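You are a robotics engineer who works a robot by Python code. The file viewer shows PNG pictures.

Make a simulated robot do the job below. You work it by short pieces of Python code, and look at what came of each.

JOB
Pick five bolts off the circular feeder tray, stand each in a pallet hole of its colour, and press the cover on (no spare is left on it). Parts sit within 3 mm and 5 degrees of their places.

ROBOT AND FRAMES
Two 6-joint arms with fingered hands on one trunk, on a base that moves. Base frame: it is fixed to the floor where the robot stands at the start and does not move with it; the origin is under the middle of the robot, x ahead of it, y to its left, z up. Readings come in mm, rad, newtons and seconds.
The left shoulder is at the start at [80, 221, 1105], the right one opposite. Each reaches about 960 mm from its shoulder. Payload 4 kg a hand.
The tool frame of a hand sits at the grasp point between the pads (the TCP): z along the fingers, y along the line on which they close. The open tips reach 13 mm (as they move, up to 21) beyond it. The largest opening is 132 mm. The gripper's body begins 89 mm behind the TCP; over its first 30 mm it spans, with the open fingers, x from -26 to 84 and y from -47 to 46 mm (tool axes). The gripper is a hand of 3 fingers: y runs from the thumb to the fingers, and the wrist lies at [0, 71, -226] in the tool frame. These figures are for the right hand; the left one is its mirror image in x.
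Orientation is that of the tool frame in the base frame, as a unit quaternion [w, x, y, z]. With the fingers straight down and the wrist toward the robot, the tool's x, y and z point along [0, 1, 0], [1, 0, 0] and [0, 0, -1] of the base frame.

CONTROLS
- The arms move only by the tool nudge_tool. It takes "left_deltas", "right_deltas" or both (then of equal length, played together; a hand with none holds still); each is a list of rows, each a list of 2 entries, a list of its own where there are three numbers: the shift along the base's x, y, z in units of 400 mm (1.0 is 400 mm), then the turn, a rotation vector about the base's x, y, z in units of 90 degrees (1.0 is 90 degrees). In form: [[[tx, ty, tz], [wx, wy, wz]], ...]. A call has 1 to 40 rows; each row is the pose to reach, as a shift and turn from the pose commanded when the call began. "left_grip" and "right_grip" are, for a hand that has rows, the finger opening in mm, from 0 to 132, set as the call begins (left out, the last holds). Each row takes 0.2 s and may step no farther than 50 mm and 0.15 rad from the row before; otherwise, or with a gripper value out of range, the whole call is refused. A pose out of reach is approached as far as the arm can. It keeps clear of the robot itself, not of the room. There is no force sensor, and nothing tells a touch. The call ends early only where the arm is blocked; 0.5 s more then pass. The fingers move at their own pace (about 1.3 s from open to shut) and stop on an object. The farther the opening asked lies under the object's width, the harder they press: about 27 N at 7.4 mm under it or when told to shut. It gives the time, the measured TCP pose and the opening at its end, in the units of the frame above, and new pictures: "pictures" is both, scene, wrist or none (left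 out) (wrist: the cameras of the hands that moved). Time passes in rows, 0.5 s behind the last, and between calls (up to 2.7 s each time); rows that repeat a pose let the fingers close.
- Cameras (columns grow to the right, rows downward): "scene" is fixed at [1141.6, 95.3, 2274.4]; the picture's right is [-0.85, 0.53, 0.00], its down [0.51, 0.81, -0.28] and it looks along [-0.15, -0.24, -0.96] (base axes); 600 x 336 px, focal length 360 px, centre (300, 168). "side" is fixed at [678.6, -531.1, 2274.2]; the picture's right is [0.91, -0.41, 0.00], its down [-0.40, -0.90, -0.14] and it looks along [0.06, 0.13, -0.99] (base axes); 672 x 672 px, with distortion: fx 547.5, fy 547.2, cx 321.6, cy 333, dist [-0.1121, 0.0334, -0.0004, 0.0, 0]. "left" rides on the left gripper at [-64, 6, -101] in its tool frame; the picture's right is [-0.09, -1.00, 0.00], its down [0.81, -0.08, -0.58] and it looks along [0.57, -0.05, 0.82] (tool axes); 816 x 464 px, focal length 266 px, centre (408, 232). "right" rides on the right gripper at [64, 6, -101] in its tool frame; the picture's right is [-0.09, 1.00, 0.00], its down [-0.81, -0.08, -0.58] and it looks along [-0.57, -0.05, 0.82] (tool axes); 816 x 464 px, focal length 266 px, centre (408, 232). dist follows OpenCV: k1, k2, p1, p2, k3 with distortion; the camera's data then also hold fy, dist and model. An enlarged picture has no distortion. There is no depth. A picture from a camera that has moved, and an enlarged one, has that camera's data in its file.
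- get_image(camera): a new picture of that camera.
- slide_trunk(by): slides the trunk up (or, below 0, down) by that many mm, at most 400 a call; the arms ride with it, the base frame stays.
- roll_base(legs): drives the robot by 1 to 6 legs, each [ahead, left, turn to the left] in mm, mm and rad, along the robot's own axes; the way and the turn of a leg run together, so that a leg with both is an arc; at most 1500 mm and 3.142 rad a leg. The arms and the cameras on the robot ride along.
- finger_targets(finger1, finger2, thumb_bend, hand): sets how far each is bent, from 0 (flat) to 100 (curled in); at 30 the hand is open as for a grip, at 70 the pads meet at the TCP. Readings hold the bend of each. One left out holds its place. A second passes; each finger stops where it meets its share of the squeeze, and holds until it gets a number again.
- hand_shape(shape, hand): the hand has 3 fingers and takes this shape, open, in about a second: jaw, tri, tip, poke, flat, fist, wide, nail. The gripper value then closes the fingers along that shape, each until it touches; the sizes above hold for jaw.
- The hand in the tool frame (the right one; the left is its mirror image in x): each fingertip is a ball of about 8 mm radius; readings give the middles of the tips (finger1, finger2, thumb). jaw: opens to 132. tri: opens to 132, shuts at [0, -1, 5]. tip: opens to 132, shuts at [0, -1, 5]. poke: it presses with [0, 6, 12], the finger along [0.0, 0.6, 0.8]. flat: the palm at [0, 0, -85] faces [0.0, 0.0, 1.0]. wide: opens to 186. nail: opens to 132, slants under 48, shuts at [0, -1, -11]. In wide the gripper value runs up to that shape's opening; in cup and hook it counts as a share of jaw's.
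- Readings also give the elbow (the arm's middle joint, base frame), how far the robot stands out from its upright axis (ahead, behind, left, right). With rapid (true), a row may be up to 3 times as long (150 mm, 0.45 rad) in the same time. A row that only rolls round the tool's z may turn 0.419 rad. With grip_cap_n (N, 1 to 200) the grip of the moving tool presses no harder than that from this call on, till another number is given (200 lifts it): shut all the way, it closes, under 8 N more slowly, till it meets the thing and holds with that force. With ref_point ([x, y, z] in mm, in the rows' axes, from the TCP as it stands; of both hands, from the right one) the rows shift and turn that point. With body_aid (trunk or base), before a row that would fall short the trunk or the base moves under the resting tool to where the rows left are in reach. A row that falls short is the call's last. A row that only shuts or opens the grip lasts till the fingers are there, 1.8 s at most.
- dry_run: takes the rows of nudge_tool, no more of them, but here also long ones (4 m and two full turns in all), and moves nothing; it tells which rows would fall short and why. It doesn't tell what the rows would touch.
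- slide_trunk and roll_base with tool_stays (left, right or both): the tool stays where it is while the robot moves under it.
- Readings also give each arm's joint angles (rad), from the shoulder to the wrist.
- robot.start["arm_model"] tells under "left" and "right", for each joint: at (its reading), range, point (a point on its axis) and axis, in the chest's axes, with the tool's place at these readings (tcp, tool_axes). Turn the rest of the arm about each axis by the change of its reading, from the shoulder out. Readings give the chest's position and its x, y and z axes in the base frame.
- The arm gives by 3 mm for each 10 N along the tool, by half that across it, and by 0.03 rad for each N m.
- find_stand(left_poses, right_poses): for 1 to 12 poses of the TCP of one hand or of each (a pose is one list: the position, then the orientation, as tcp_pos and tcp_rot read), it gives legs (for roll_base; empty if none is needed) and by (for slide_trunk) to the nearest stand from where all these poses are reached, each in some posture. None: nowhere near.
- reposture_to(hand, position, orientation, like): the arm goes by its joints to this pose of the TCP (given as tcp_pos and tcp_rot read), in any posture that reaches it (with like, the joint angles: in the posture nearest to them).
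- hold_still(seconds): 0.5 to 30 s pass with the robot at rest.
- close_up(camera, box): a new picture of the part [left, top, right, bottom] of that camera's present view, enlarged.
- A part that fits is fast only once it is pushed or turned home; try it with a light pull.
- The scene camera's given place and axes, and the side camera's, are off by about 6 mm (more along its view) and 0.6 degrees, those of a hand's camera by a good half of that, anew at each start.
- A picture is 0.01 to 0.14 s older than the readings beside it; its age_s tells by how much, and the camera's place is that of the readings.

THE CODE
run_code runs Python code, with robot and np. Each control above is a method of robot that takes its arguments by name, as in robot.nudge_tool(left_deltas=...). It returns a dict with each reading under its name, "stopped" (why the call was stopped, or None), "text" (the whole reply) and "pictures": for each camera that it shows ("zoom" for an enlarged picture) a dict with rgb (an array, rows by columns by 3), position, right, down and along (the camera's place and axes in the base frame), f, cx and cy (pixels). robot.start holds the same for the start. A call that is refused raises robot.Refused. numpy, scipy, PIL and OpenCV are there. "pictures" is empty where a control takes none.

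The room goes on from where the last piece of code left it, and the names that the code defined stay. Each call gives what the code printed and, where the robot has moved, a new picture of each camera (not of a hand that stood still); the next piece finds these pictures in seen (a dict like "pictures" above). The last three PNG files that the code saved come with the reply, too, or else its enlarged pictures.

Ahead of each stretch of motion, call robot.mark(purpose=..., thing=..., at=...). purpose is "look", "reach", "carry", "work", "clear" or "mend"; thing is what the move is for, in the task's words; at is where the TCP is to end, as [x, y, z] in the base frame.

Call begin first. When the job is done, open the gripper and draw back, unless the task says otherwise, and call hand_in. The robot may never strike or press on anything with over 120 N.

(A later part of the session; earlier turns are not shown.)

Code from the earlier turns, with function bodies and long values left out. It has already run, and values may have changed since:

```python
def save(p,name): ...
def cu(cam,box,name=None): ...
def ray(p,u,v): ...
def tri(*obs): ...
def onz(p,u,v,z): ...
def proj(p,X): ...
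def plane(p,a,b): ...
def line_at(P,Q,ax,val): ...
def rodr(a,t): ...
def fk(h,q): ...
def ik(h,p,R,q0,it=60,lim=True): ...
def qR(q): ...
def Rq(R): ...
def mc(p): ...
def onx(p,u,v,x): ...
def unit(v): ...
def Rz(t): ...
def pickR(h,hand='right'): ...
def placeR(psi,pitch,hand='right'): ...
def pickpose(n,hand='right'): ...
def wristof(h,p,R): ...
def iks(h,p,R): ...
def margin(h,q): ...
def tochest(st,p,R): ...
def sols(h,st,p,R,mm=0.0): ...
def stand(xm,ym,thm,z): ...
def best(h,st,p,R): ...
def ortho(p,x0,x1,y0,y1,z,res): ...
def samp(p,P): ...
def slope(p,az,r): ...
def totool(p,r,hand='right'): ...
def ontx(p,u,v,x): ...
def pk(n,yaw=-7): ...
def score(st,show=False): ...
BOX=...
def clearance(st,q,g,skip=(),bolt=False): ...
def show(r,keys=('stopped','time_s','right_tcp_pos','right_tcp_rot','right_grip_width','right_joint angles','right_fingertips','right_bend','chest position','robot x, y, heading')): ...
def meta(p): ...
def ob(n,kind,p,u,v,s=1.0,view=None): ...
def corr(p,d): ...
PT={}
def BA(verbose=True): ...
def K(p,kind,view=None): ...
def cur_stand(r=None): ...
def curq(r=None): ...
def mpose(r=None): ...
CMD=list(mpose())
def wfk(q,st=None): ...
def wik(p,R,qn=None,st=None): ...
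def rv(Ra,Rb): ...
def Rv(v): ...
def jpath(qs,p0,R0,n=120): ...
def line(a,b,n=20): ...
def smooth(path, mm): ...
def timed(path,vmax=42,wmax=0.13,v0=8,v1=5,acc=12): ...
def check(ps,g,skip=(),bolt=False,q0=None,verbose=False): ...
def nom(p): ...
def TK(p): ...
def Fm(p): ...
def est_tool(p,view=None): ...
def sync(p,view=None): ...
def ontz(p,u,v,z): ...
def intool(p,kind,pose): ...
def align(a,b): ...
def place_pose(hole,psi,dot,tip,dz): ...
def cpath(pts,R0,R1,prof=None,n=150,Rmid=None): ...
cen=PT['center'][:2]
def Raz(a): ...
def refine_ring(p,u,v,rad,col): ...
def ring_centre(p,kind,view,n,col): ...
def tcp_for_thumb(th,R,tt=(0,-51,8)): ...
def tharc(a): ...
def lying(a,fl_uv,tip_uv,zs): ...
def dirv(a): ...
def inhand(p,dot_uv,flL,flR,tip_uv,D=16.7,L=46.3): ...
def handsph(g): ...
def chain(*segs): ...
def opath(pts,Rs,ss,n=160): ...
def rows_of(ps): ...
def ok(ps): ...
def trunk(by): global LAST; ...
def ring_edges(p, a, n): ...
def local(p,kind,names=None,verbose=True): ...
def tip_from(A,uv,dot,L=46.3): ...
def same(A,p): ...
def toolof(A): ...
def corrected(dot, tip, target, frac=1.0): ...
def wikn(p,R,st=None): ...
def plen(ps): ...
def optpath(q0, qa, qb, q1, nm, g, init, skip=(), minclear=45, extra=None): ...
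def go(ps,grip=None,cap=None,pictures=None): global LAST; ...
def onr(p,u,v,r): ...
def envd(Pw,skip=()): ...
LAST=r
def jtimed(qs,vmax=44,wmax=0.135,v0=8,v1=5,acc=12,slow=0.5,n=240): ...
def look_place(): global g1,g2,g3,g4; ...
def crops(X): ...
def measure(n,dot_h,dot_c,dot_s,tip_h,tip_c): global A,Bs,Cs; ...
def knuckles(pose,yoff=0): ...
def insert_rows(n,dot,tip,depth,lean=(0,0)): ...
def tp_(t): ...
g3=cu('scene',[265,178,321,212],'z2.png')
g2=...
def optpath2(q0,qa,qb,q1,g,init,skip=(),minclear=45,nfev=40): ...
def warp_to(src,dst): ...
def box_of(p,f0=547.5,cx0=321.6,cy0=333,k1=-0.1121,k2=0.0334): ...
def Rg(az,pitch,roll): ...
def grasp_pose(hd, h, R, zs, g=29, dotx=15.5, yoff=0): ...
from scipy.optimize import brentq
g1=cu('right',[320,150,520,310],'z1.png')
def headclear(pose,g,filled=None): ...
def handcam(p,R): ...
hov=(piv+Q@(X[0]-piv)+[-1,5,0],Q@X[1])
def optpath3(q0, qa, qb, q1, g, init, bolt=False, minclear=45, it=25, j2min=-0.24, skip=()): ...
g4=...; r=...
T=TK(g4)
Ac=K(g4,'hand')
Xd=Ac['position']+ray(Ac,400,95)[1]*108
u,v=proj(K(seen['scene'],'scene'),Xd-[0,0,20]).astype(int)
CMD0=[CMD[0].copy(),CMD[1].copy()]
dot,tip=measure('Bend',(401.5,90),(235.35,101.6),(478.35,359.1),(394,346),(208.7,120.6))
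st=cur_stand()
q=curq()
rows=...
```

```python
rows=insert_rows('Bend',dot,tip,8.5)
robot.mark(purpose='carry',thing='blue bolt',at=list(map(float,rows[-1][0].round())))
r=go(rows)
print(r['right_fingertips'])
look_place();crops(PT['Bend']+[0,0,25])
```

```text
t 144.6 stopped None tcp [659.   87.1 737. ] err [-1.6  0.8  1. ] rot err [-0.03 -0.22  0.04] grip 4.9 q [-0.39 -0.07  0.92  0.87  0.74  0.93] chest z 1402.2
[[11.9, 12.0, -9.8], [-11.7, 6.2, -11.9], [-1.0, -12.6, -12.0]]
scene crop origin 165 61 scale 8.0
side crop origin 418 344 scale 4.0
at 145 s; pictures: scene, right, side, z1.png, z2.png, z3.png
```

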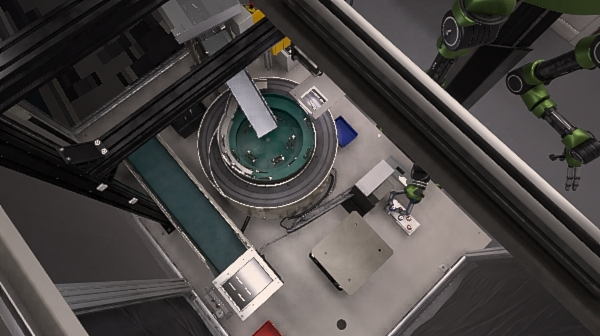

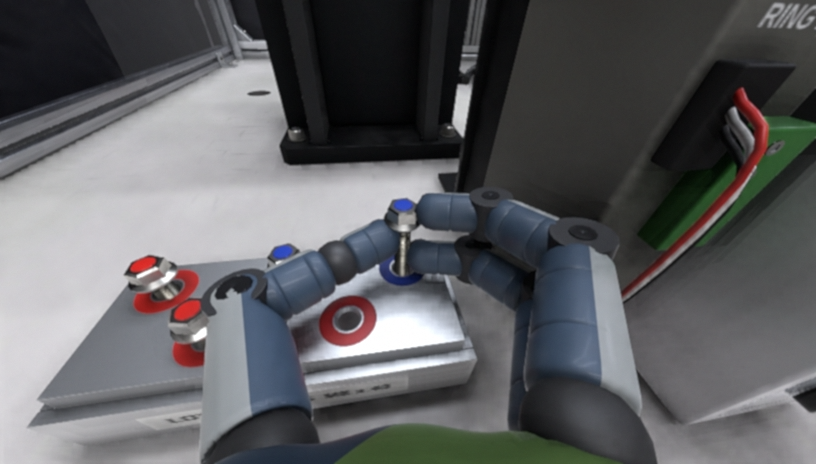

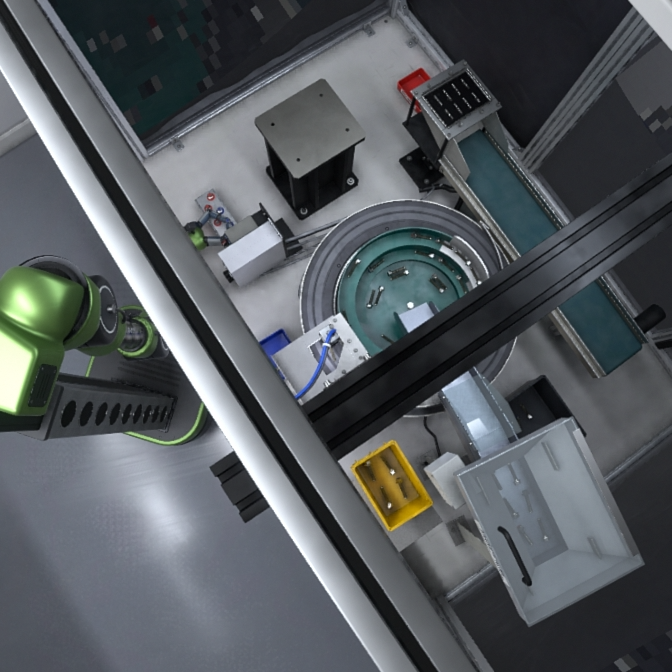

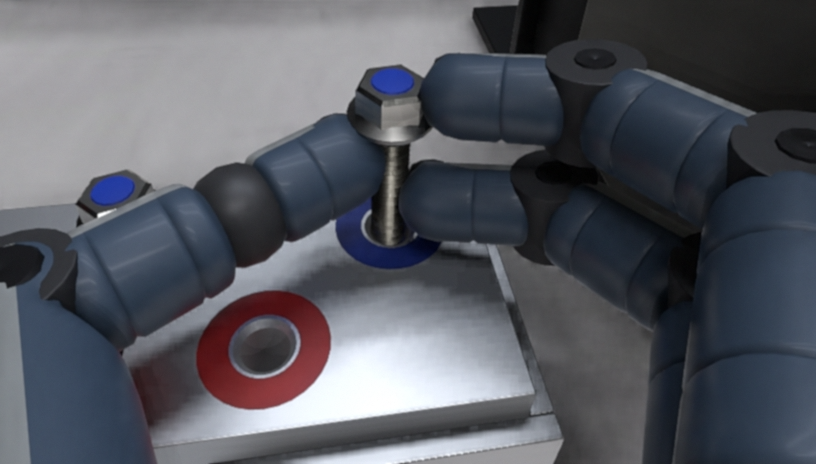

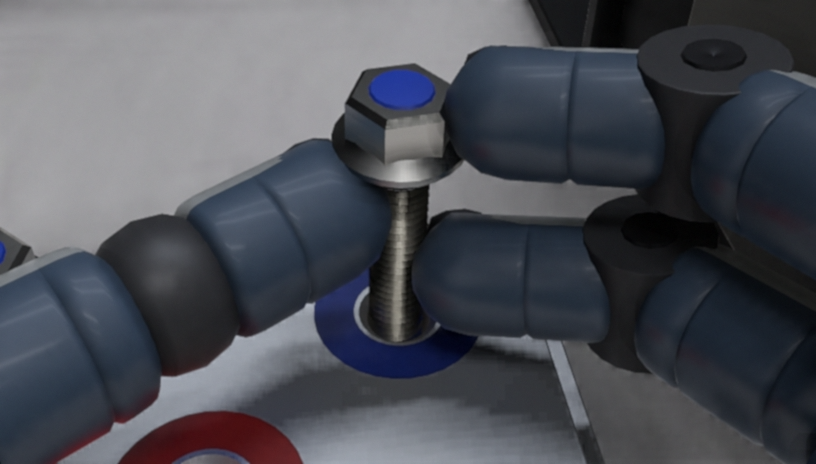

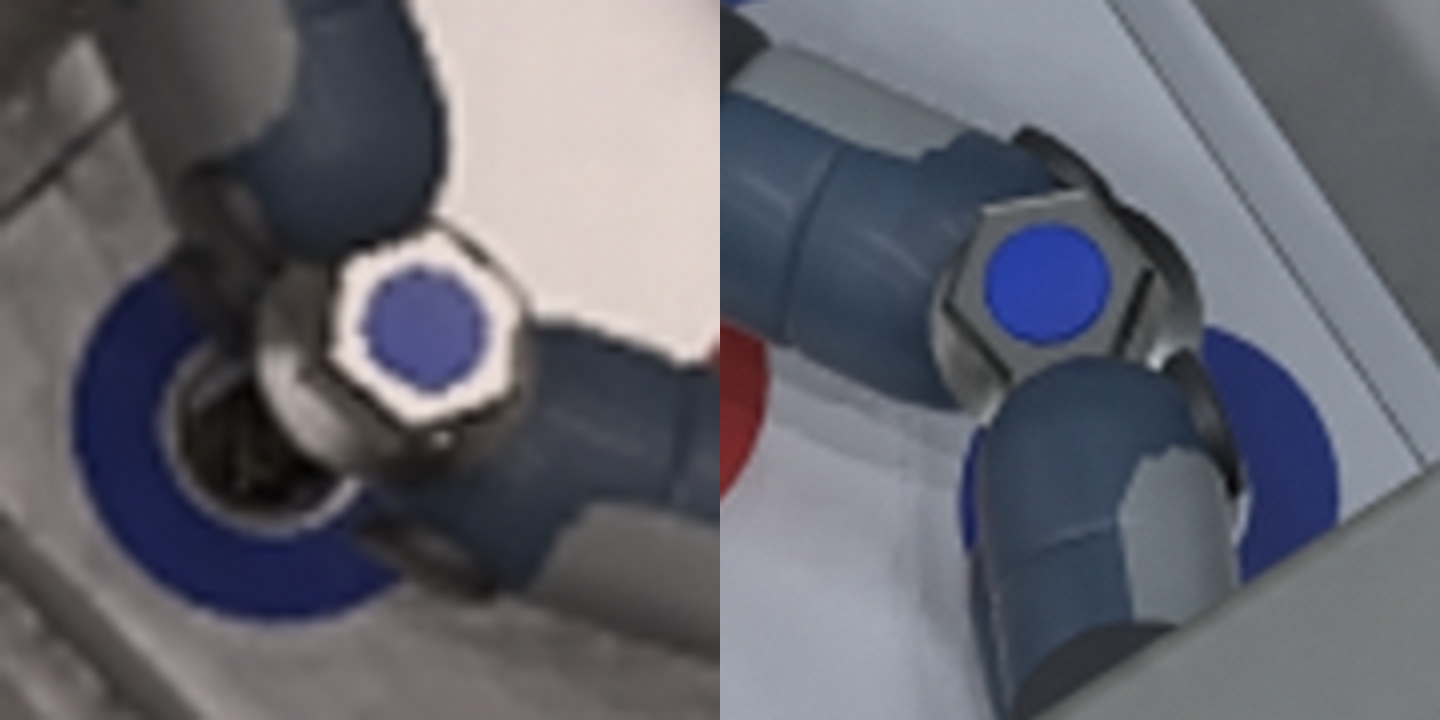

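```python
robot.mark(purpose='clear',thing='blue bolt',at=list(map(float,CMD[0].round())))
r=go([tuple(CMD)],grip=21)
look_place();crops(PT['Bend']+[0,0,12])
```

```text
t 145.8 stopped None tcp [659.1  87.1 737. ] err [-1.5  0.8  1. ] rot err [-0.11 -0.22 -0.03] grip 20.3 q [-0.39 -0.07  0.92  0.87  0.74  0.93] chest z 1402.2
scene crop origin 158 65 scale 8.0
side crop origin 427 362 scale 4.0
at 146 s; pictures: scene, right, side, z1.png, z2.png, z3.png
```

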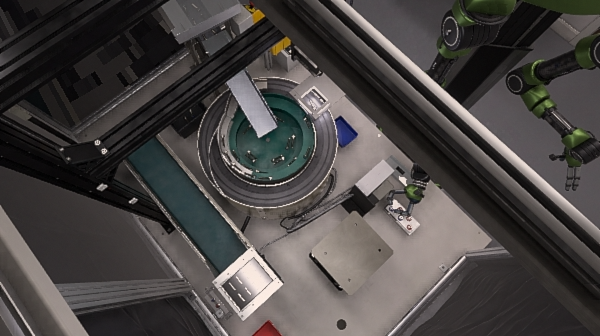

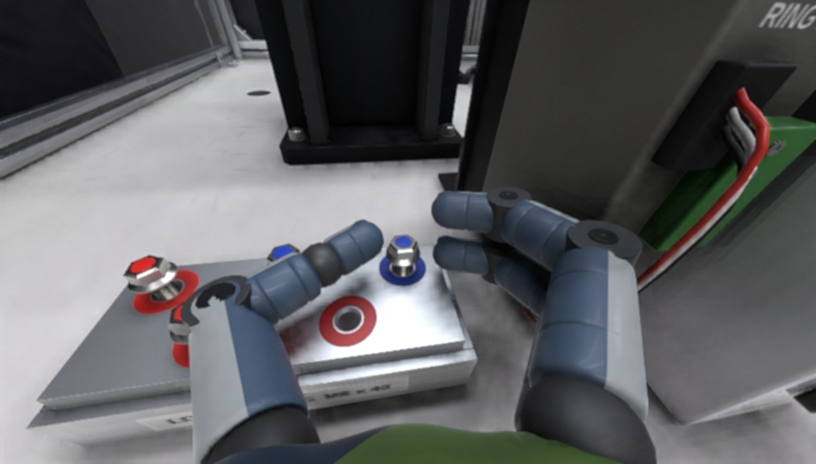

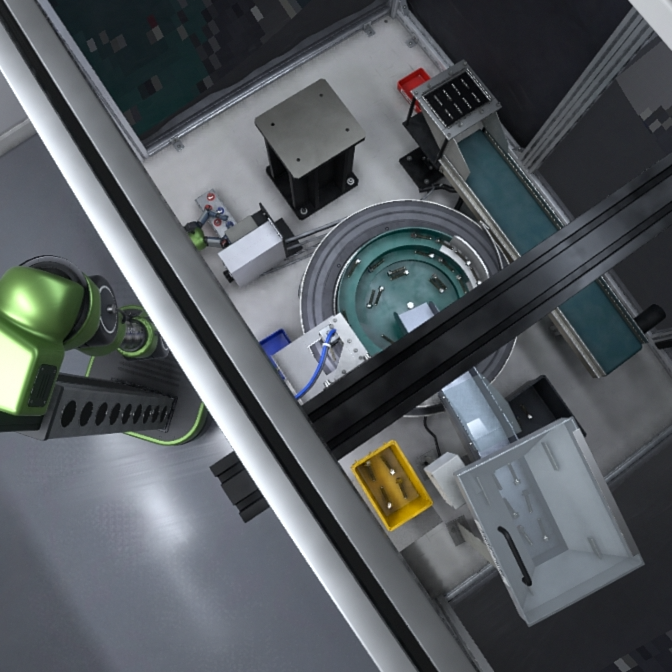

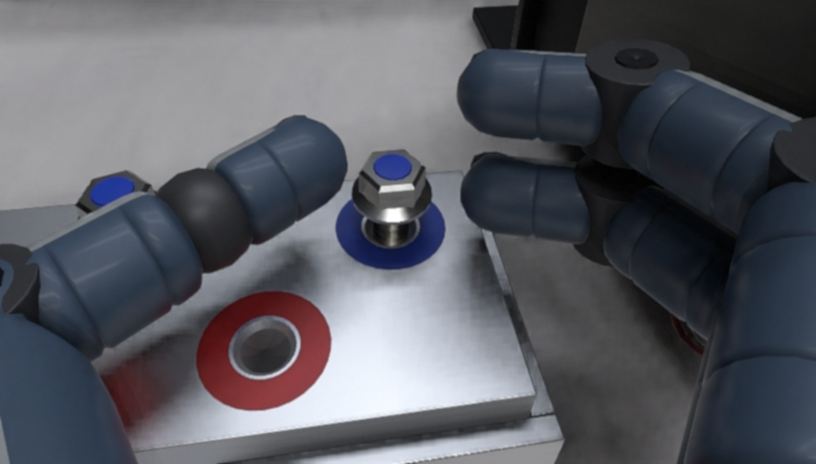

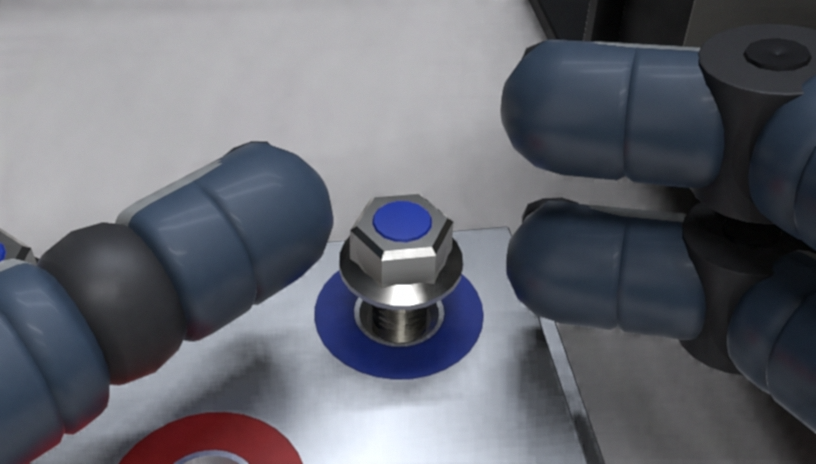

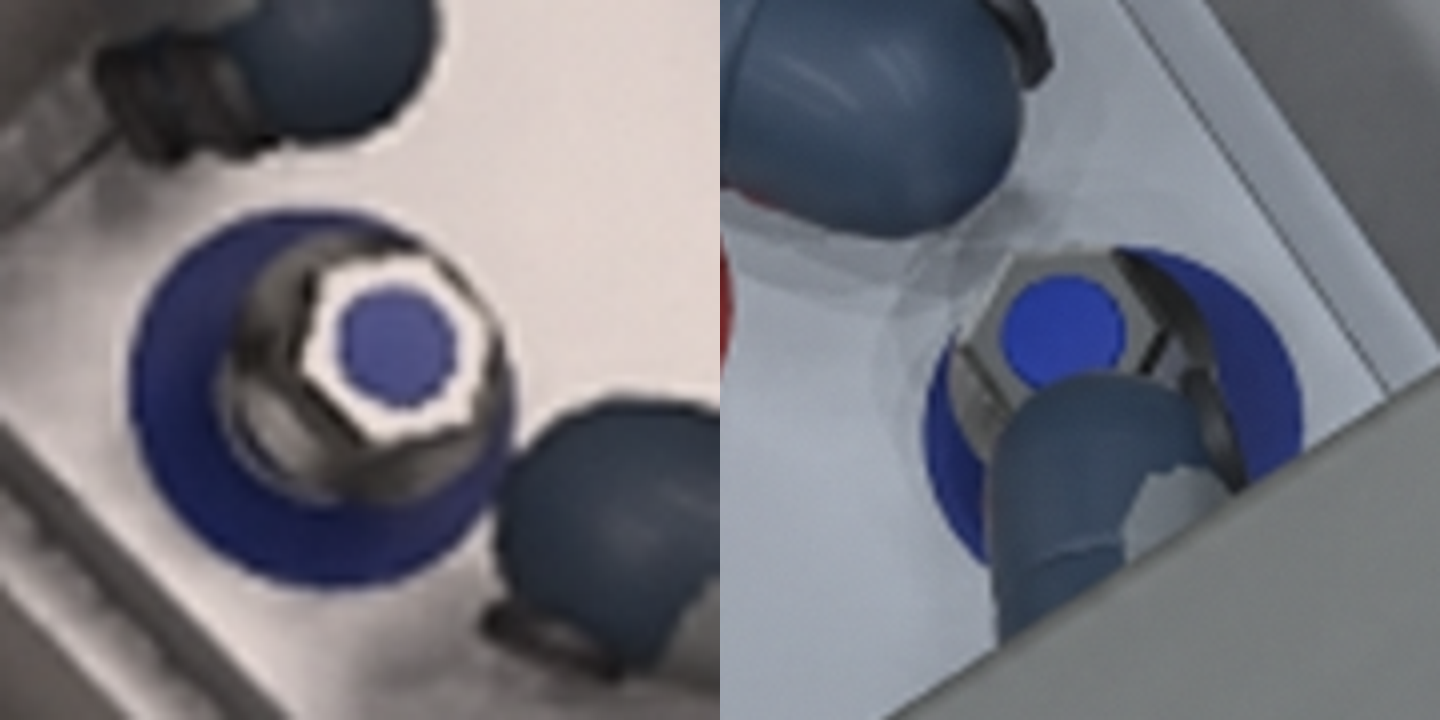

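```python
A=local(g1,'hand',verbose=False);Bs=local(g2,'scene',verbose=False);Cs=local(g3,'side',verbose=False)
d_,r_=tri((same(A,g4),402,221),(Bs,158+396/8-.4,65+346/8-.4),(Cs,427+343/4-.4,362+333/4-.4));print(d_-PT['Bend'],r_)
FILLED=['Rfar','Bmid','Rmid','Bend'];CMD[0]=toolof(A)[0];print(CMD[0],mpose()[0])
f1=cu('side',[375,245,425,295],'f1.png');f2=cu('scene',[258,147,298,171],'f2.png');f3=cu('side',[375,275,455,355],'f3.png')
```

```text
[-0.34 -0.06 17.88] [0.1, 0.1, 0.1]
[660.82  86.87 736.19] [659.1  87.1 737. ]
at 146 s; pictures: f1.png, f2.png, f3.png
```

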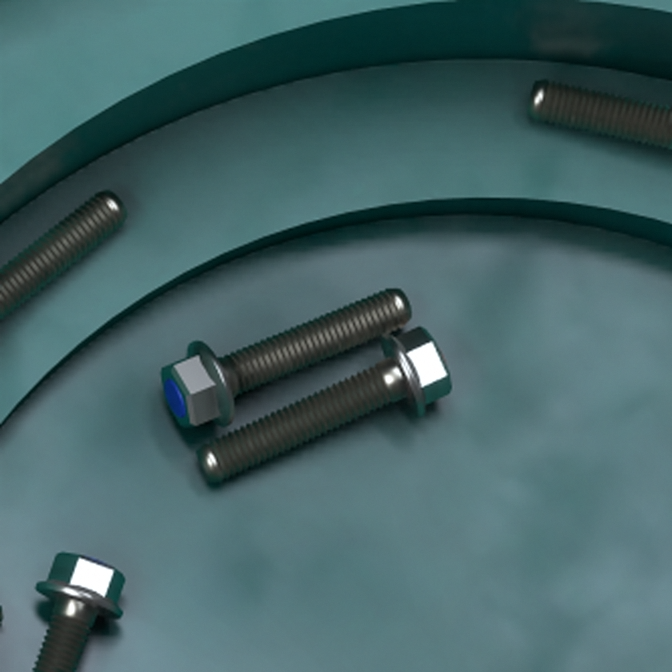

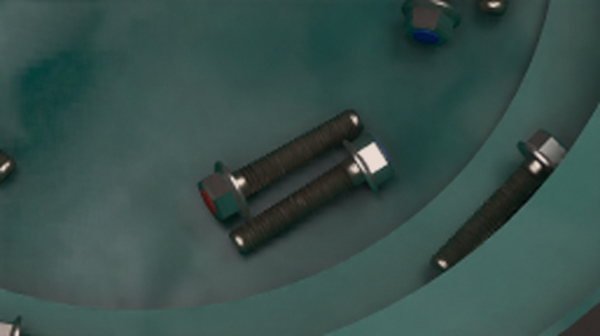

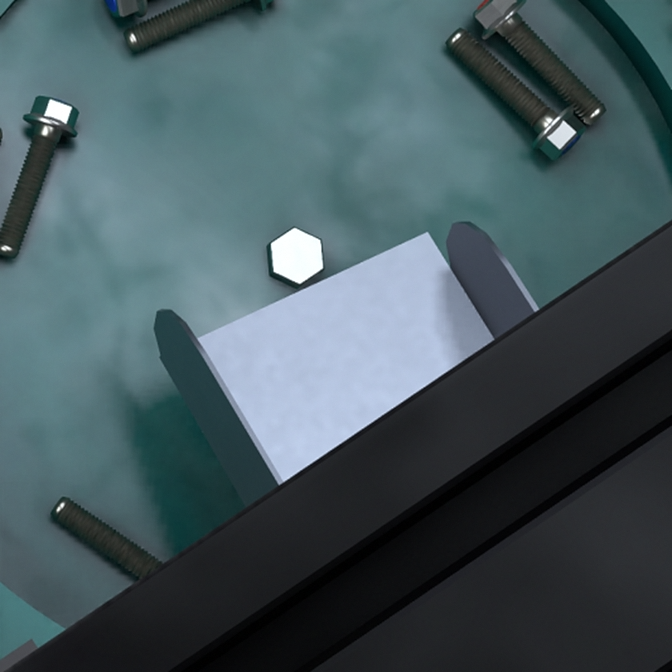

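```python
S1=K(f1,'side');C1=K(f2,'scene');S3=K(f3,'side')
for nm,a,b in (('d flange',(407,374),(231,191)),('d tip',(211,465),(353,123)),('c flange',(210,383),(362,166)),('c tip',(400,307),(240,241)),('f flange',(80,598),(432,10))):
    X,rr=tri((S1,*a),(C1,*b));print(nm,X,rr,'r',np.linalg.norm(X[:2]-cen).round(1))
f4=cu('scene',[240,105,300,150],'f2.png');f5=cu('side',[440,365,520,445],'f3.png')
```

```text
d flange [1009.43 -301.12  963.3 ] [0.5, 0.5] r 85.7
d tip [ 970.07 -301.57  958.77] [0.2, 0.2] r 82.4
c flange [ 975.17 -288.15  964.01] [0.3, 0.3] r 95.1
c tip [1014.37 -288.41  960.32] [0.5, 0.5] r 99.4
f flange [ 935.66 -315.99  966.46] [0.2, 0.2] r 82.2
at 146 s; pictures: f2.png, f3.png
```

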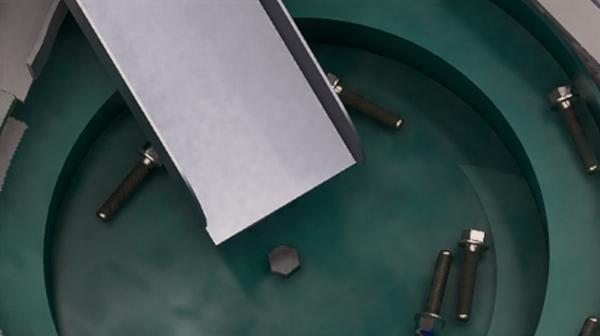

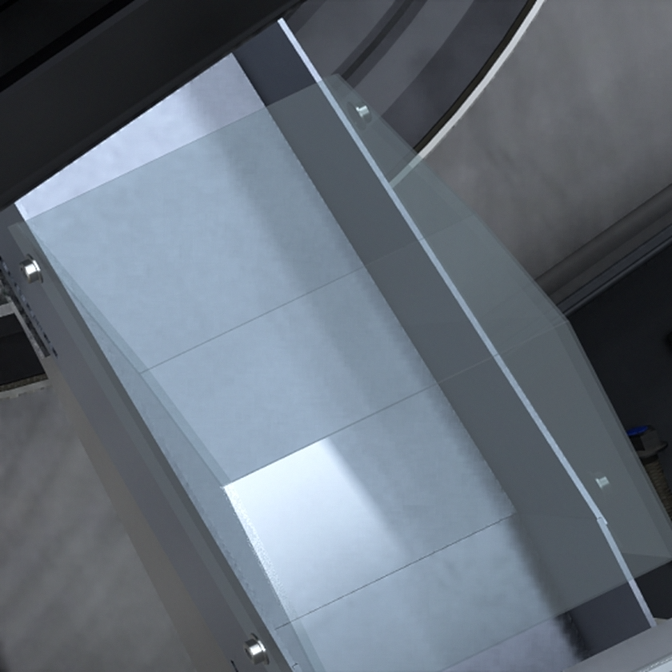

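```python
C4=K(f4,'scene')
Xa,rr=tri((S3,429,233),(C4,216,245));print('lip +x',Xa,rr)
Xb=onz(C4,357,163,Xa[2]);print('lip -x',Xb,proj(S3,Xb))
# wall ends: assume they lie in the planes x=const of the lip corners
for nm,uv,x in (('+x wall',(452,226),Xa[0]),('+x wall',(468,222),Xa[0]),('+x wall',(487,236),Xa[0]),('+x wall',(538,308),Xa[0]),('-x wall',(157,312),Xb[0]),('-x wall',(170,309),Xb[0]),('-x wall',(183,320),Xb[0]),('-x wall',(283,483),Xb[0])):
    o,d=ray(S3,*uv);X=o+d*(x-o[0])/d[0];print(nm,X,proj(C4,X))
print('centre bolt',tri((S3,297,256),(C4,285,260)))
# step and track wall near the bolt, from the side view
for nm,uv in (('step top',(470,198)),('step foot',(470,212)),('wall foot',(470,59)),('wall top',(470,0)),('wall top',(330,22)),('wall foot',(330,80))):
    rr=116 if 'step' in nm else 140
    z=brentq(lambda z:np.linalg.norm(onz(S1,*uv,z)[:2]-cen)-rr,900,1100);X=onz(S1,*uv,z);print(nm,X,np.degrees(np.arctan2(*(X[:2]-cen)[::-1])).round())
```

```text
lip +x [1013.66 -394.64 1005.25] [0.3, 0.3]
lip -x [ 929.72 -395.45 1005.25] [162.37 352.08]
+x wall [1013.66 -398.46 1031.9 ] [205.93 219.35]
+x wall [1013.66 -401.04 1048.83] [199.59 202.51]
+x wall [1013.66 -407.87 1060.19] [190.06 182.7 ]
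+x wall [1013.66 -432.75 1075.1 ] [161.06 130.34]
-x wall [ 929.72 -386.39 1022.86] [364.23 163.44]
-x wall [ 929.72 -389.21 1041.26] [359.43 144.62]
-x wall [ 929.72 -394.57 1051.07] [352.84 128.26]
-x wall [ 929.72 -448.57 1079.74] [293.16  17.92]
centre bolt (array([ 984.  , -381.62,  971.9 ]), [0.4, 0.4])
step top [1032.11 -277.53  973.37] 65.0
step foot [1033.46 -278.16  964.14] 65.0
wall foot [1041.06 -255.23  981.75] 66.0
wall top [1035.76 -252.97 1017.56] 68.0
wall top [1011.95 -245.77 1014.1 ] 78.0
wall foot [1017.45 -247.03  975.19] 76.0
at 146 s; pictures: none, as the robot has not moved
```

```python
ZF=955.0
cF=np.array([975.2,-288.2,ZF+8.35]);cT=np.array([1014.4,-288.4,ZF+4.0])
dF=np.array([1009.4,-301.1,ZF+8.35]);dT=np.array([970.1,-301.6,ZF+4.0])
def segd(W,a,b):
    t=np.clip((W-a)@(b-a)/((b-a)@(b-a)),0,1);return np.linalg.norm(W-a-t[:,None]*(b-a),axis=1)
def box2(d): return np.linalg.norm(np.maximum(d,0),axis=1)+np.minimum(d.max(1),0)
def bowl(pose,g):
    hs=handsph(g);W=pose[0]+hs[:,:3]@pose[1].T;rho=np.linalg.norm(W[:,:2]-cen,axis=1)
    D={'c':np.minimum(segd(W,cF,cT)-4,np.linalg.norm(W-cF+[3,0,0],axis=1)-9.5),'d':segd(W,dF,dT)-4,'floor':W[:,2]-ZF,
       'step':box2(np.c_[117-rho,W[:,2]-966]),'wall':box2(np.c_[142-rho,W[:,2]-1003]),'rim':box2(np.c_[175-rho,W[:,2]-1045]),
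       'chute':box2(np.c_[np.abs(W[:,0]-971.5)-45,W[:,1]+393.5,1003-W[:,2],W[:,2]-1075]),'hub':box2(np.c_[np.linalg.norm(W[:,:2]-[984,-382],axis=1)-9,W[:,2]-972]),'f':np.linalg.norm(W-[938,-313,965],axis=1)-10}
    return {n:(round(float((v-hs[:,3]).min()),1),int((v-hs[:,3]).argmin())) for n,v in D.items() if (v-hs[:,3]).min()<14}
GD=15
def thumb_pose(pt,az,tilt,g=GD):
    R=Rg(az,0,tilt);return np.array(pt,float)-R@[0,-g/2-8.7,-11.5],R
SW=[((1002,-294,996),-8,4),((1002,-294.5,975),-8,4),((1002,-299,972.3),-12,3.5),((1002.2,-304,969),-18,2.5),((1002.5,-308,965.6),-24,1),((1002.7,-310,964.3),-27,0)]
for a in SW:
    X=thumb_pose(*a);q=wikn(*X);print(X[0],q,bowl(X,GD),{n:round(v[0]) for n,v in clearance(cur_stand(),q,GD,('floor','track','wall','ring')).items() if v[0]<40})
```

```text
[ 999.86 -309.21  983.4 ] [ 1.16  0.83  0.93  0.78 -1.8   1.61] {} {'sensor': -29, 'chute': 2}
[ 999.86 -309.71  962.4 ] [ 1.16  0.82  0.88  0.77 -1.76  1.56] {'c': (3.0, 18), 'd': (1.3, 18), 'floor': (9.5, 0), 'wall': (6.5, 20)} {'sensor': -29, 'chute': 1, 'drum': 24}
[ 998.78 -314.13  959.83] [ 1.16  0.8   0.92  0.77 -1.72  1.62] {'c': (3.1, 18), 'd': (-2.8, 18), 'floor': (7.1, 0), 'wall': (8.4, 20), 'chute': (11.2, 2)} {'sensor': -28, 'chute': -2, 'drum': 22}
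[ 997.35 -318.92  956.8 ] [ 1.17  0.76  0.98  0.74 -1.68  1.71] {'c': (5.1, 18), 'd': (-5.8, 18), 'floor': (4.3, 0), 'wall': (11.2, 20), 'chute': (7.5, 2), 'hub': (7.4, 7)} {'sensor': -30, 'chute': -5, 'drum': 19}
[ 995.99 -322.61  953.82] [ 1.16  0.73  1.03  0.71 -1.62  1.8 ] {'c': (4.7, 22), 'd': (-5.4, 18), 'floor': (1.7, 0), 'wall': (13.9, 20), 'chute': (6.0, 2), 'hub': (2.3, 7)} {'sensor': -32, 'chute': -5, 'drum': 17}
[ 995.35 -324.43  952.8 ] [ 1.16  0.72  1.05  0.68 -1.6   1.85] {'c': (5.3, 22), 'd': (-4.7, 22), 'floor': (0.5, 18), 'chute': (5.6, 2), 'hub': (0.7, 7)} {'sensor': -31, 'chute': -5, 'drum': 16}
at 146 s; pictures: none, as the robot has not moved
```

```python
f1=cu('side',[295,300,385,390],'f1.png');f2=cu('scene',[270,25,350,85],'f2.png')
X=thumb_pose(*SW[-1]);q=wikn(*X);p,R,P,A_=fk('right',q);st=cur_stand();Pw=np.array(P)@Rz(st[2]).T+[st[0],st[1],st[3]]
print([mc(x).round() for x in Pw]);print(clearance(st,q,GD)['sensor'])
for n,p in list(globals().items()):
    if isinstance(p,dict) and 'rgb' in p and 'position' in p and 300<p['position'][2]<1500 and abs(p['position'][0])>100:
        u,v=proj(p,np.array([760,-400,1300.]));fr=(np.array([760,-400,1300.])-p['position'])@p['along']
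        if fr>0 and -100<u<900 and -100<v<560:print(n,np.round(p['position']),round(u),round(v))
```

```text
[array([ 325., -279., 1506.]), array([ 325., -278., 1402.]), array([ 576., -396., 1147.]), array([ 680., -444., 1131.]), array([ 886., -541., 1178.]), array([ 913., -505., 1125.])]
(np.float64(-30.760088831514228), 12)
at 146 s; pictures: f1.png, f2.png
```

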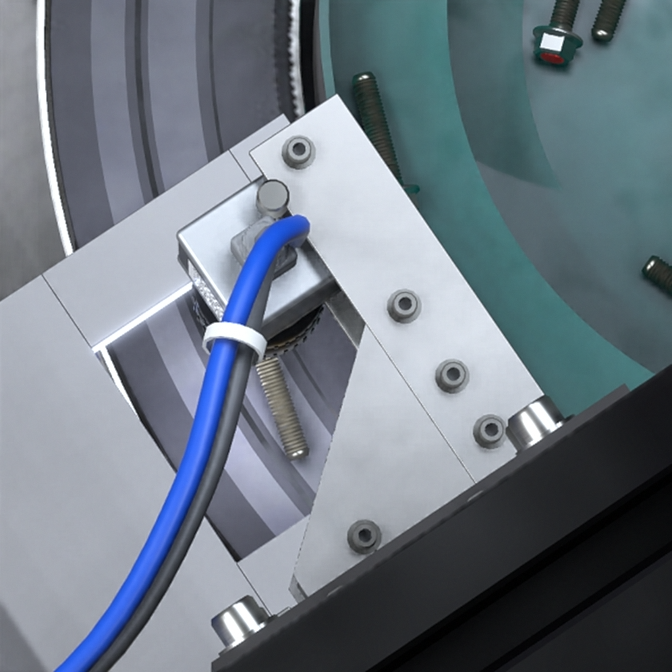

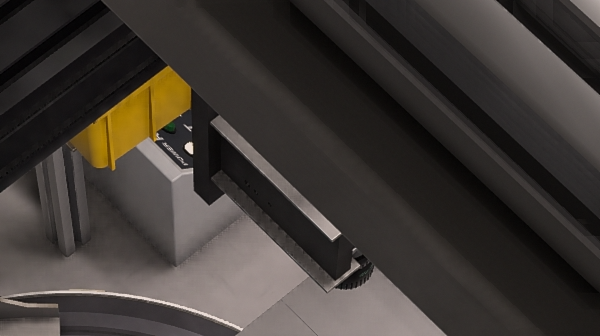

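```python
S1=K(f1,'side');C1=K(f2,'scene')
Xt,rr=tri((S1,338,95),(C1,334,238));print('top corner',Xt,mc(Xt),rr)
o,d=ray(C1,328,291);t=((Xt-o)[:2]@d[:2])/(d[:2]@d[:2]);Xb=o+t*d;print('bottom corner',Xb,mc(Xb))
print('top plate other corner',mc(onz(S1,249,148,Xt[2])),'cam body',[mc(onz(S1,*uv,Xt[2])).round() for uv in ((179,232),(262,178),(245,333))])
print('bottom flange other end',mc(onz(C1,360,266,Xb[2])))
for z in (1150,1175,1200,1225,1250,1275):
    print(z,'lens edge scene',[mc(onz(C1,*uv,z)).round()[:2] for uv in ((342,289),(362,283),(373,266))],'side',[mc(onz(S1,*uv,z)).round()[:2] for uv in ((268,358),(305,338),(323,310),(196,318))])
```

```text
top corner [ 782.96 -382.24 1314.03] [ 709.14 -506.23 1314.03] [0.9, 0.9]
bottom corner [ 782.81 -382.13 1258.61] [ 709.   -506.09 1258.61]
top plate other corner [ 684.8  -505.96 1314.03] cam body [array([ 660., -514., 1314.]), array([ 683., -514., 1314.]), array([ 659., -543., 1314.])]
bottom flange other end [ 684.42 -506.01 1258.61]
1150 lens edge scene [array([ 655., -545.]), array([ 643., -540.]), array([ 629., -545.])] side [array([ 674., -536.]), array([ 685., -537.]), array([ 694., -533.]), array([ 663., -516.])]
1175 lens edge scene [array([ 666., -535.]), array([ 654., -530.]), array([ 641., -535.])] side [array([ 672., -538.]), array([ 683., -539.]), array([ 692., -536.]), array([ 661., -518.])]
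1200 lens edge scene [array([ 677., -525.]), array([ 665., -520.]), array([ 652., -525.])] side [array([ 670., -541.]), array([ 681., -541.]), array([ 689., -538.]), array([ 660., -521.])]
1225 lens edge scene [array([ 688., -515.]), array([ 676., -510.]), array([ 663., -515.])] side [array([ 668., -543.]), array([ 679., -544.]), array([ 687., -540.]), array([ 658., -524.])]
1250 lens edge scene [array([ 698., -505.]), array([ 687., -501.]), array([ 675., -505.])] side [array([ 666., -545.]), array([ 676., -546.]), array([ 684., -542.]), array([ 656., -526.])]
1275 lens edge scene [array([ 709., -495.]), array([ 698., -491.]), array([ 686., -495.])] side [array([ 664., -547.]), array([ 674., -548.]), array([ 682., -545.]), array([ 654., -529.])]
at 146 s; pictures: none, as the robot has not moved
```

```python
BOX['sensor']=(654,690,-547,-510,1203,1400);BOX['bracket']=(682,712,-620,-503,1255,1400);BOX['cable']=(480,690,-660,-512,1280,1500)
BOX.pop('chute',None)
_e4=envd
def envd(Pw,skip=()):
    a=_e4(Pw,skip)
    if 'chute' not in skip:a['chute']=box2(np.c_[np.abs(Pw[:,0]-971.5)-45,Pw[:,1]+393.5,1003-Pw[:,2],(Pw[:,2]-1060+0.5*(Pw[:,1]+393.5))/1.12])
    return a
SW=[((1002,-294,996),-8,4),((1002,-294.5,975),-8,4),((1002,-299,972.3),-12,3.5),((1002.2,-303.5,969),-17,2.5),((1002.5,-306.8,965.8),-22,1),((1002.8,-308.3,964.3),-24,0)]
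for a in SW:
    X=thumb_pose(*a);q=wikn(*X);print(X[0],bowl(X,GD),{n:round(v[0]) for n,v in clearance(cur_stand(),q,GD,('floor','track','wall','ring')).items() if v[0]<60})
HD=thumb_pose(*SW[0])
q0=curq();q1=wikn(*HD)
qa=[wik(CMD[0]+[-2,2,22],CMD[1],q0),wik(CMD[0]+[-10,14,85],CMD[1],q0)]
qb=[wikn(HD[0]+[-6,10,50],Rg(-8,2,0))]
print(q0,qa,qb,q1)
init=[[-0.3,-0.22,1.65,0.95,0.4,0.7],[0.15,-0.2,2.1,0.85,-0.5,1.0],[0.7,0.2,1.9,0.8,-1.35,1.4]]
for q in init:print(wfk(np.array(q))[0])
qs=optpath3(q0,qa,qb,q1,GD,init,minclear=45,it=14,j2min=-0.23)
for q in qs: print(q,wfk(q)[0].round())
ps=jtimed(qs);ps[-1]=HD
check(ps,GD,verbose=True);ok(ps)
```

```text
[ 999.86 -309.21  983.4 ] {} {'sensor': 8, 'beam': 53, 'bracket': 29, 'cable': 59, 'drum': 45, 'chute': 16}
[ 999.86 -309.71  962.4 ] {'c': (3.0, 18), 'd': (1.3, 18), 'floor': (9.5, 0), 'wall': (6.5, 20)} {'sensor': 10, 'bracket': 36, 'drum': 24, 'chute': 15}
[ 998.78 -314.13  959.83] {'c': (3.1, 18), 'd': (-2.8, 18), 'floor': (7.1, 0), 'wall': (8.4, 20), 'chute': (11.2, 2)} {'sensor': 10, 'bracket': 41, 'drum': 22, 'chute': 11}
[ 997.61 -318.5   956.8 ] {'c': (4.6, 18), 'd': (-6.0, 18), 'floor': (4.3, 0), 'wall': (10.7, 20), 'chute': (7.8, 2), 'hub': (8.2, 7)} {'sensor': 13, 'bracket': 45, 'drum': 19, 'chute': 8}
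[ 996.51 -321.63  954.02] {'c': (4.0, 22), 'd': (-6.3, 18), 'floor': (1.9, 0), 'wall': (12.6, 20), 'chute': (6.6, 2), 'hub': (3.7, 7)} {'sensor': 18, 'bracket': 48, 'drum': 17, 'chute': 7}
[ 996.21 -323.1   952.8 ] {'c': (3.9, 22), 'd': (-5.5, 18), 'floor': (0.5, 18), 'wall': (13.5, 20), 'chute': (6.3, 2), 'hub': (2.2, 7)} {'sensor': 21, 'bracket': 49, 'drum': 16, 'chute': 6}
[-0.39 -0.07  0.92  0.87  0.74  0.93] [array([-0.4 , -0.12,  1.06,  0.96,  0.69,  0.82]), array([-0.44, -0.22,  1.37,  1.26,  0.62,  0.47])] [array([ 1.12,  0.8 ,  1.15,  0.74, -1.89,  1.73])] [ 1.16  0.83  0.93  0.78 -1.8   1.61]
[686.24 153.39 957.61]
[ 765.66  134.55 1079.54]
[ 927.18  -25.88 1033.34]
cost 38.2 13
[-0.39 -0.07  0.92  0.87  0.74  0.93] [659.  87. 739.]
[-0.4  -0.12  1.06  0.96  0.69  0.82] [659.  89. 758.]
[-0.44 -0.22  1.37  1.26  0.62  0.47] [651. 101. 821.]
[-0.19 -0.23  1.62  1.    0.14  0.72] [700. 152. 897.]
[ 0.18 -0.23  2.02  0.67 -0.52  1.23] [770. 104. 991.]
[ 0.75 -0.03  2.32  0.78 -1.48  1.6 ] [ 816.  -69. 1069.]
[ 1.12  0.8   1.15  0.74 -1.89  1.73] [ 994. -299. 1033.]
[ 1.16  0.83  0.93  0.78 -1.8   1.61] [1000. -309.  983.]
0 [-0.39 -0.1   1.01  0.92  0.7   0.86] [661.  89. 750.]
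1 [-0.41 -0.16  1.15  1.06  0.67  0.71] [656.  90. 775.]
2 [-0.44 -0.21  1.33  1.23  0.65  0.5 ] [651.  96. 811.]
3 [-0.39 -0.23  1.44  1.19  0.52  0.53] [659. 120. 846.]
4 [-0.31 -0.23  1.52  1.    0.37  0.71] [673. 144. 876.]
5 [-0.2  -0.23  1.61  0.91  0.17  0.81] [697. 154. 897.]
6 [-0.12 -0.23  1.68  0.91  0.02  0.82] [714. 153. 913.]
7 [-0.05 -0.23  1.75  0.9  -0.11  0.85] [727. 150. 931.]
8 [ 0.02 -0.24  1.84  0.89 -0.24  0.9 ] [740. 144. 955.]
9 [ 0.11 -0.24  1.95  0.8  -0.41  1.06] [756. 127. 982.]
10 [ 0.22 -0.23  2.06  0.68 -0.59  1.26] [ 775.   94. 1001.]
11 [ 0.34 -0.21  2.16  0.68 -0.8   1.36] [ 789.   60. 1024.]
12 [ 0.47 -0.18  2.24  0.71 -1.01  1.44] [ 799.   23. 1044.]
13 [ 0.6  -0.12  2.3   0.74 -1.23  1.51] [ 806.  -17. 1060.]
14 [ 0.72 -0.05  2.32  0.78 -1.44  1.59] [ 814.  -59. 1068.]
15 [ 0.82  0.05  2.29  0.79 -1.61  1.65] [ 828. -100. 1070.]
16 [ 0.9   0.16  2.21  0.79 -1.74  1.71] [ 848. -139. 1070.]
17 [ 0.96  0.27  2.09  0.78 -1.84  1.76] [ 872. -175. 1070.]
18 [ 1.    0.4   1.94  0.76 -1.92  1.8 ] [ 899. -209. 1071.]
19 [ 1.04  0.53  1.76  0.75 -1.96  1.82] [ 929. -241. 1073.]
20 [ 1.07  0.66  1.52  0.73 -1.97  1.82] [ 961. -271. 1070.]
21 [ 1.11  0.78  1.24  0.73 -1.92  1.76] [ 988. -294. 1048.]
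22 [ 1.14  0.81  1.07  0.76 -1.86  1.68] [ 998. -303. 1016.]
23 [ 1.15  0.82  0.97  0.77 -1.82  1.63] [1000. -307.  994.]
24 [ 1.16  0.83  0.93  0.78 -1.8   1.61] [1000. -309.  983.]
rows 25 joint margin (np.float64(0.04), 20) max joint step 0.28 end q [ 1.16  0.83  0.93  0.78 -1.8   1.61] {'table': (32, 'row', 0, 'sph', 49), 'ctrl': (50, 'row', 0, 'sph', 29), 'grey': (9, 'row', 0, 'sph', 35), 'cover': (18, 'row', 0, 'sph', 49), 'pallet': (20, 'row', 0, 'sph', 27), 'heads': (2, 'row', 0, 'sph', 27), 'handle': (32, 'row', 0, 'sph', 17), 'green': (8, 'row', 0, 'sph', 20), 'wire': (5, 'row', 0, 'sph', 29), 'ped': (46, 'row', 10, 'sph', 18), 'bracket': (22, 'row', 21, 'sph', 12), 'wall': (35, 'row', 23, 'sph', 38), 'sensor': (8, 'row', 24, 'sph', 11), 'cable': (53, 'row', 21, 'sph', 12), 'beam': (36, 'row', 22, 'sph', 17), 'track': (16, 'row', 24, 'sph', 44), 'chute': (16, 'row', 24, 'sph', 20), 'floor': (30, 'row', 24, 'sph', 27), 'drum': (45, 'row', 24, 'sph', 27)}
every row is in reach
at 146 s; pictures: scene, side
```

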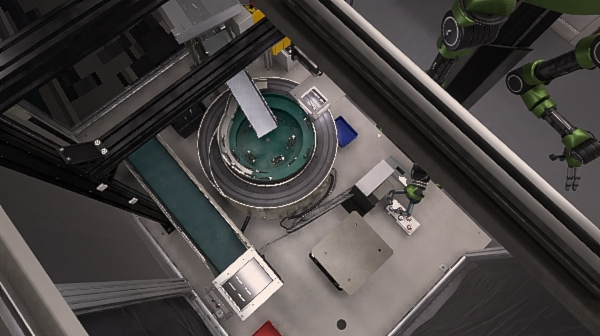

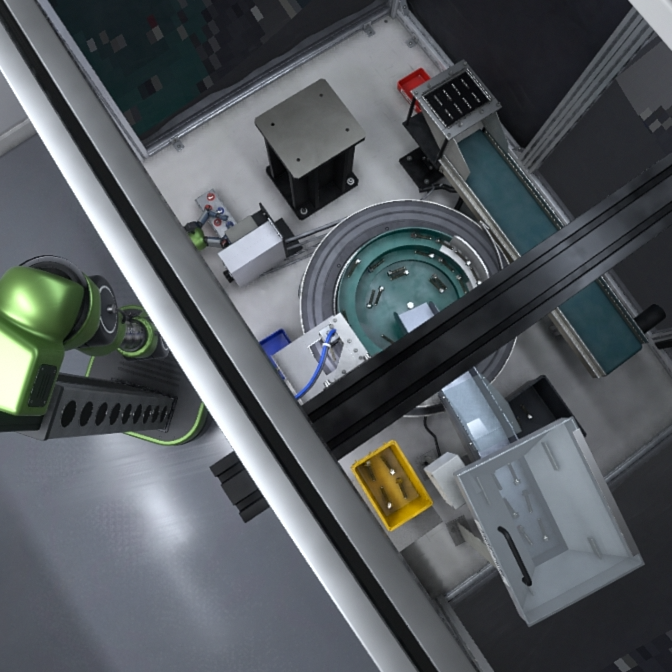

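```python
SW=[((1000.3,-294,996),-22,3),((1000.3,-294.5,975),-22,3),((1000.5,-299,972.3),-22,2.6),((1000.8,-303.5,969),-22,1.8),((1001.2,-306.8,965.8),-23,0.8),((1001.5,-308.3,964.3),-24,0)]
for a in SW:
    X=thumb_pose(*a);q=wikn(*X);print(X[0],bowl(X,GD),{n:round(v[0]) for n,v in clearance(cur_stand(),q,GD,('floor','track','wall','ring')).items() if v[0]<60})
HD=thumb_pose(*SW[0]);q1=wikn(*HD);qb=[wikn(HD[0]+[-8,14,50],Rg(-22,2,-1))]
qs=optpath3(q0,qa,qb,q1,GD,qs[3:6],minclear=45,it=8,j2min=-0.23)
ps=jtimed(qs);ps[-1]=HD
check(ps,GD,verbose=True);good=ok(ps)
for X in ps[-6:]:print(bowl(X,GD))
```

```text
[ 994.47 -308.44  983.67] {} {'sensor': 17, 'beam': 59, 'bracket': 38, 'drum': 46, 'chute': 18}
[ 994.47 -308.94  962.67] {'c': (2.8, 18), 'd': (1.5, 18), 'floor': (10.0, 0), 'wall': (6.2, 20)} {'sensor': 22, 'bracket': 48, 'drum': 25, 'chute': 18}
[ 994.63 -313.52  960.08] {'c': (3.0, 18), 'd': (-2.7, 18), 'floor': (7.6, 0), 'wall': (8.3, 20), 'chute': (13.3, 2), 'hub': (11.7, 7)} {'sensor': 20, 'bracket': 48, 'drum': 23, 'chute': 13}
[ 994.87 -318.18  957.  ] {'c': (4.6, 18), 'd': (-5.8, 18), 'floor': (4.7, 0), 'wall': (10.8, 20), 'chute': (9.2, 2), 'hub': (6.9, 7)} {'sensor': 19, 'bracket': 48, 'drum': 20, 'chute': 9}
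[ 994.93 -321.56  954.07] {'c': (3.9, 22), 'd': (-6.3, 18), 'floor': (2.0, 18), 'wall': (12.9, 20), 'chute': (6.9, 2), 'hub': (3.3, 7)} {'sensor': 20, 'bracket': 49, 'drum': 17, 'chute': 7}
[ 994.91 -323.1   952.8 ] {'c': (3.8, 22), 'd': (-5.5, 18), 'floor': (0.5, 18), 'wall': (13.9, 20), 'chute': (6.3, 2), 'hub': (1.8, 7)} {'sensor': 21, 'bracket': 50, 'drum': 16, 'chute': 6}
cost 38.8 7
0 [-0.39 -0.1   1.01  0.92  0.7   0.86] [661.  89. 750.]
1 [-0.41 -0.15  1.15  1.05  0.67  0.71] [657.  90. 774.]
2 [-0.44 -0.2   1.32  1.22  0.64  0.51] [651.  96. 809.]
3 [-0.41 -0.22  1.43  1.19  0.56  0.54] [657. 118. 844.]
4 [-0.35 -0.22  1.49  0.99  0.46  0.75] [665. 140. 871.]
5 [-0.27 -0.22  1.55  0.73  0.31  1.04] [681. 160. 894.]
6 [-0.16 -0.21  1.62  0.66  0.12  1.15] [708. 160. 903.]
7 [-0.08 -0.21  1.7   0.66 -0.03  1.19] [725. 155. 916.]
8 [-0.02 -0.22  1.8   0.66 -0.18  1.24] [736. 149. 937.]
9 [ 0.05 -0.23  1.93  0.58 -0.34  1.38] [745. 136. 965.]
10 [ 0.11 -0.24  2.04  0.39 -0.5   1.63] [757. 105. 986.]
11 [ 0.17 -0.23  2.15  0.29 -0.65  1.81] [ 768.   71. 1008.]
12 [ 0.26 -0.21  2.26  0.3  -0.83  1.89] [ 776.   37. 1033.]
13 [ 0.38 -0.17  2.34  0.35 -1.03  1.94] [ 785.    0. 1053.]
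14 [ 0.52 -0.1   2.38  0.43 -1.23  1.97] [ 795.  -38. 1068.]
15 [ 0.65 -0.02  2.39  0.52 -1.43  1.98] [ 808.  -77. 1080.]
16 [ 0.77  0.09  2.35  0.6  -1.6   1.99] [ 824. -116. 1088.]
17 [ 0.87  0.2   2.27  0.64 -1.73  2.01] [ 845. -153. 1092.]
18 [ 0.94  0.31  2.14  0.65 -1.82  2.03] [ 870. -188. 1094.]
19 [ 0.99  0.43  1.99  0.65 -1.88  2.05] [ 898. -220. 1095.]
20 [ 1.03  0.55  1.79  0.64 -1.9   2.06] [ 930. -248. 1092.]
21 [ 1.06  0.66  1.56  0.64 -1.88  2.04] [ 961. -273. 1076.]
22 [ 1.1   0.72  1.34  0.67 -1.82  1.98] [ 982. -290. 1045.]
23 [ 1.13  0.73  1.22  0.71 -1.75  1.91] [ 991. -300. 1015.]
24 [ 1.14  0.73  1.14  0.74 -1.71  1.86] [ 994. -306.  994.]
25 [ 1.15  0.73  1.11  0.75 -1.69  1.84] [ 994. -308.  984.]
rows 26 joint margin (np.float64(0.102), 20) max joint step 0.29 end q [ 1.15  0.73  1.11  0.75 -1.69  1.84] {'table': (31, 'row', 0, 'sph', 49), 'ctrl': (50, 'row', 0, 'sph', 29), 'grey': (9, 'row', 0, 'sph', 35), 'cover': (18, 'row', 0, 'sph', 49), 'pallet': (20, 'row', 0, 'sph', 27), 'heads': (2, 'row', 0, 'sph', 27), 'handle': (32, 'row', 0, 'sph', 17), 'green': (8, 'row', 0, 'sph', 20), 'wire': (5, 'row', 0, 'sph', 29), 'ped': (58, 'row', 10, 'sph', 18), 'bracket': (30, 'row', 22, 'sph', 12), 'sensor': (17, 'row', 25, 'sph', 11), 'cable': (59, 'row', 21, 'sph', 13), 'beam': (49, 'row', 23, 'sph', 17), 'wall': (34, 'row', 24, 'sph', 38), 'track': (15, 'row', 25, 'sph', 44), 'chute': (18, 'row', 25, 'sph', 20), 'floor': (31, 'row', 25, 'sph', 27), 'drum': (46, 'row', 25, 'sph', 27)}
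every row is in reach
{}
{}
{}
{}
{}
{}
at 146 s; pictures: scene, side
```

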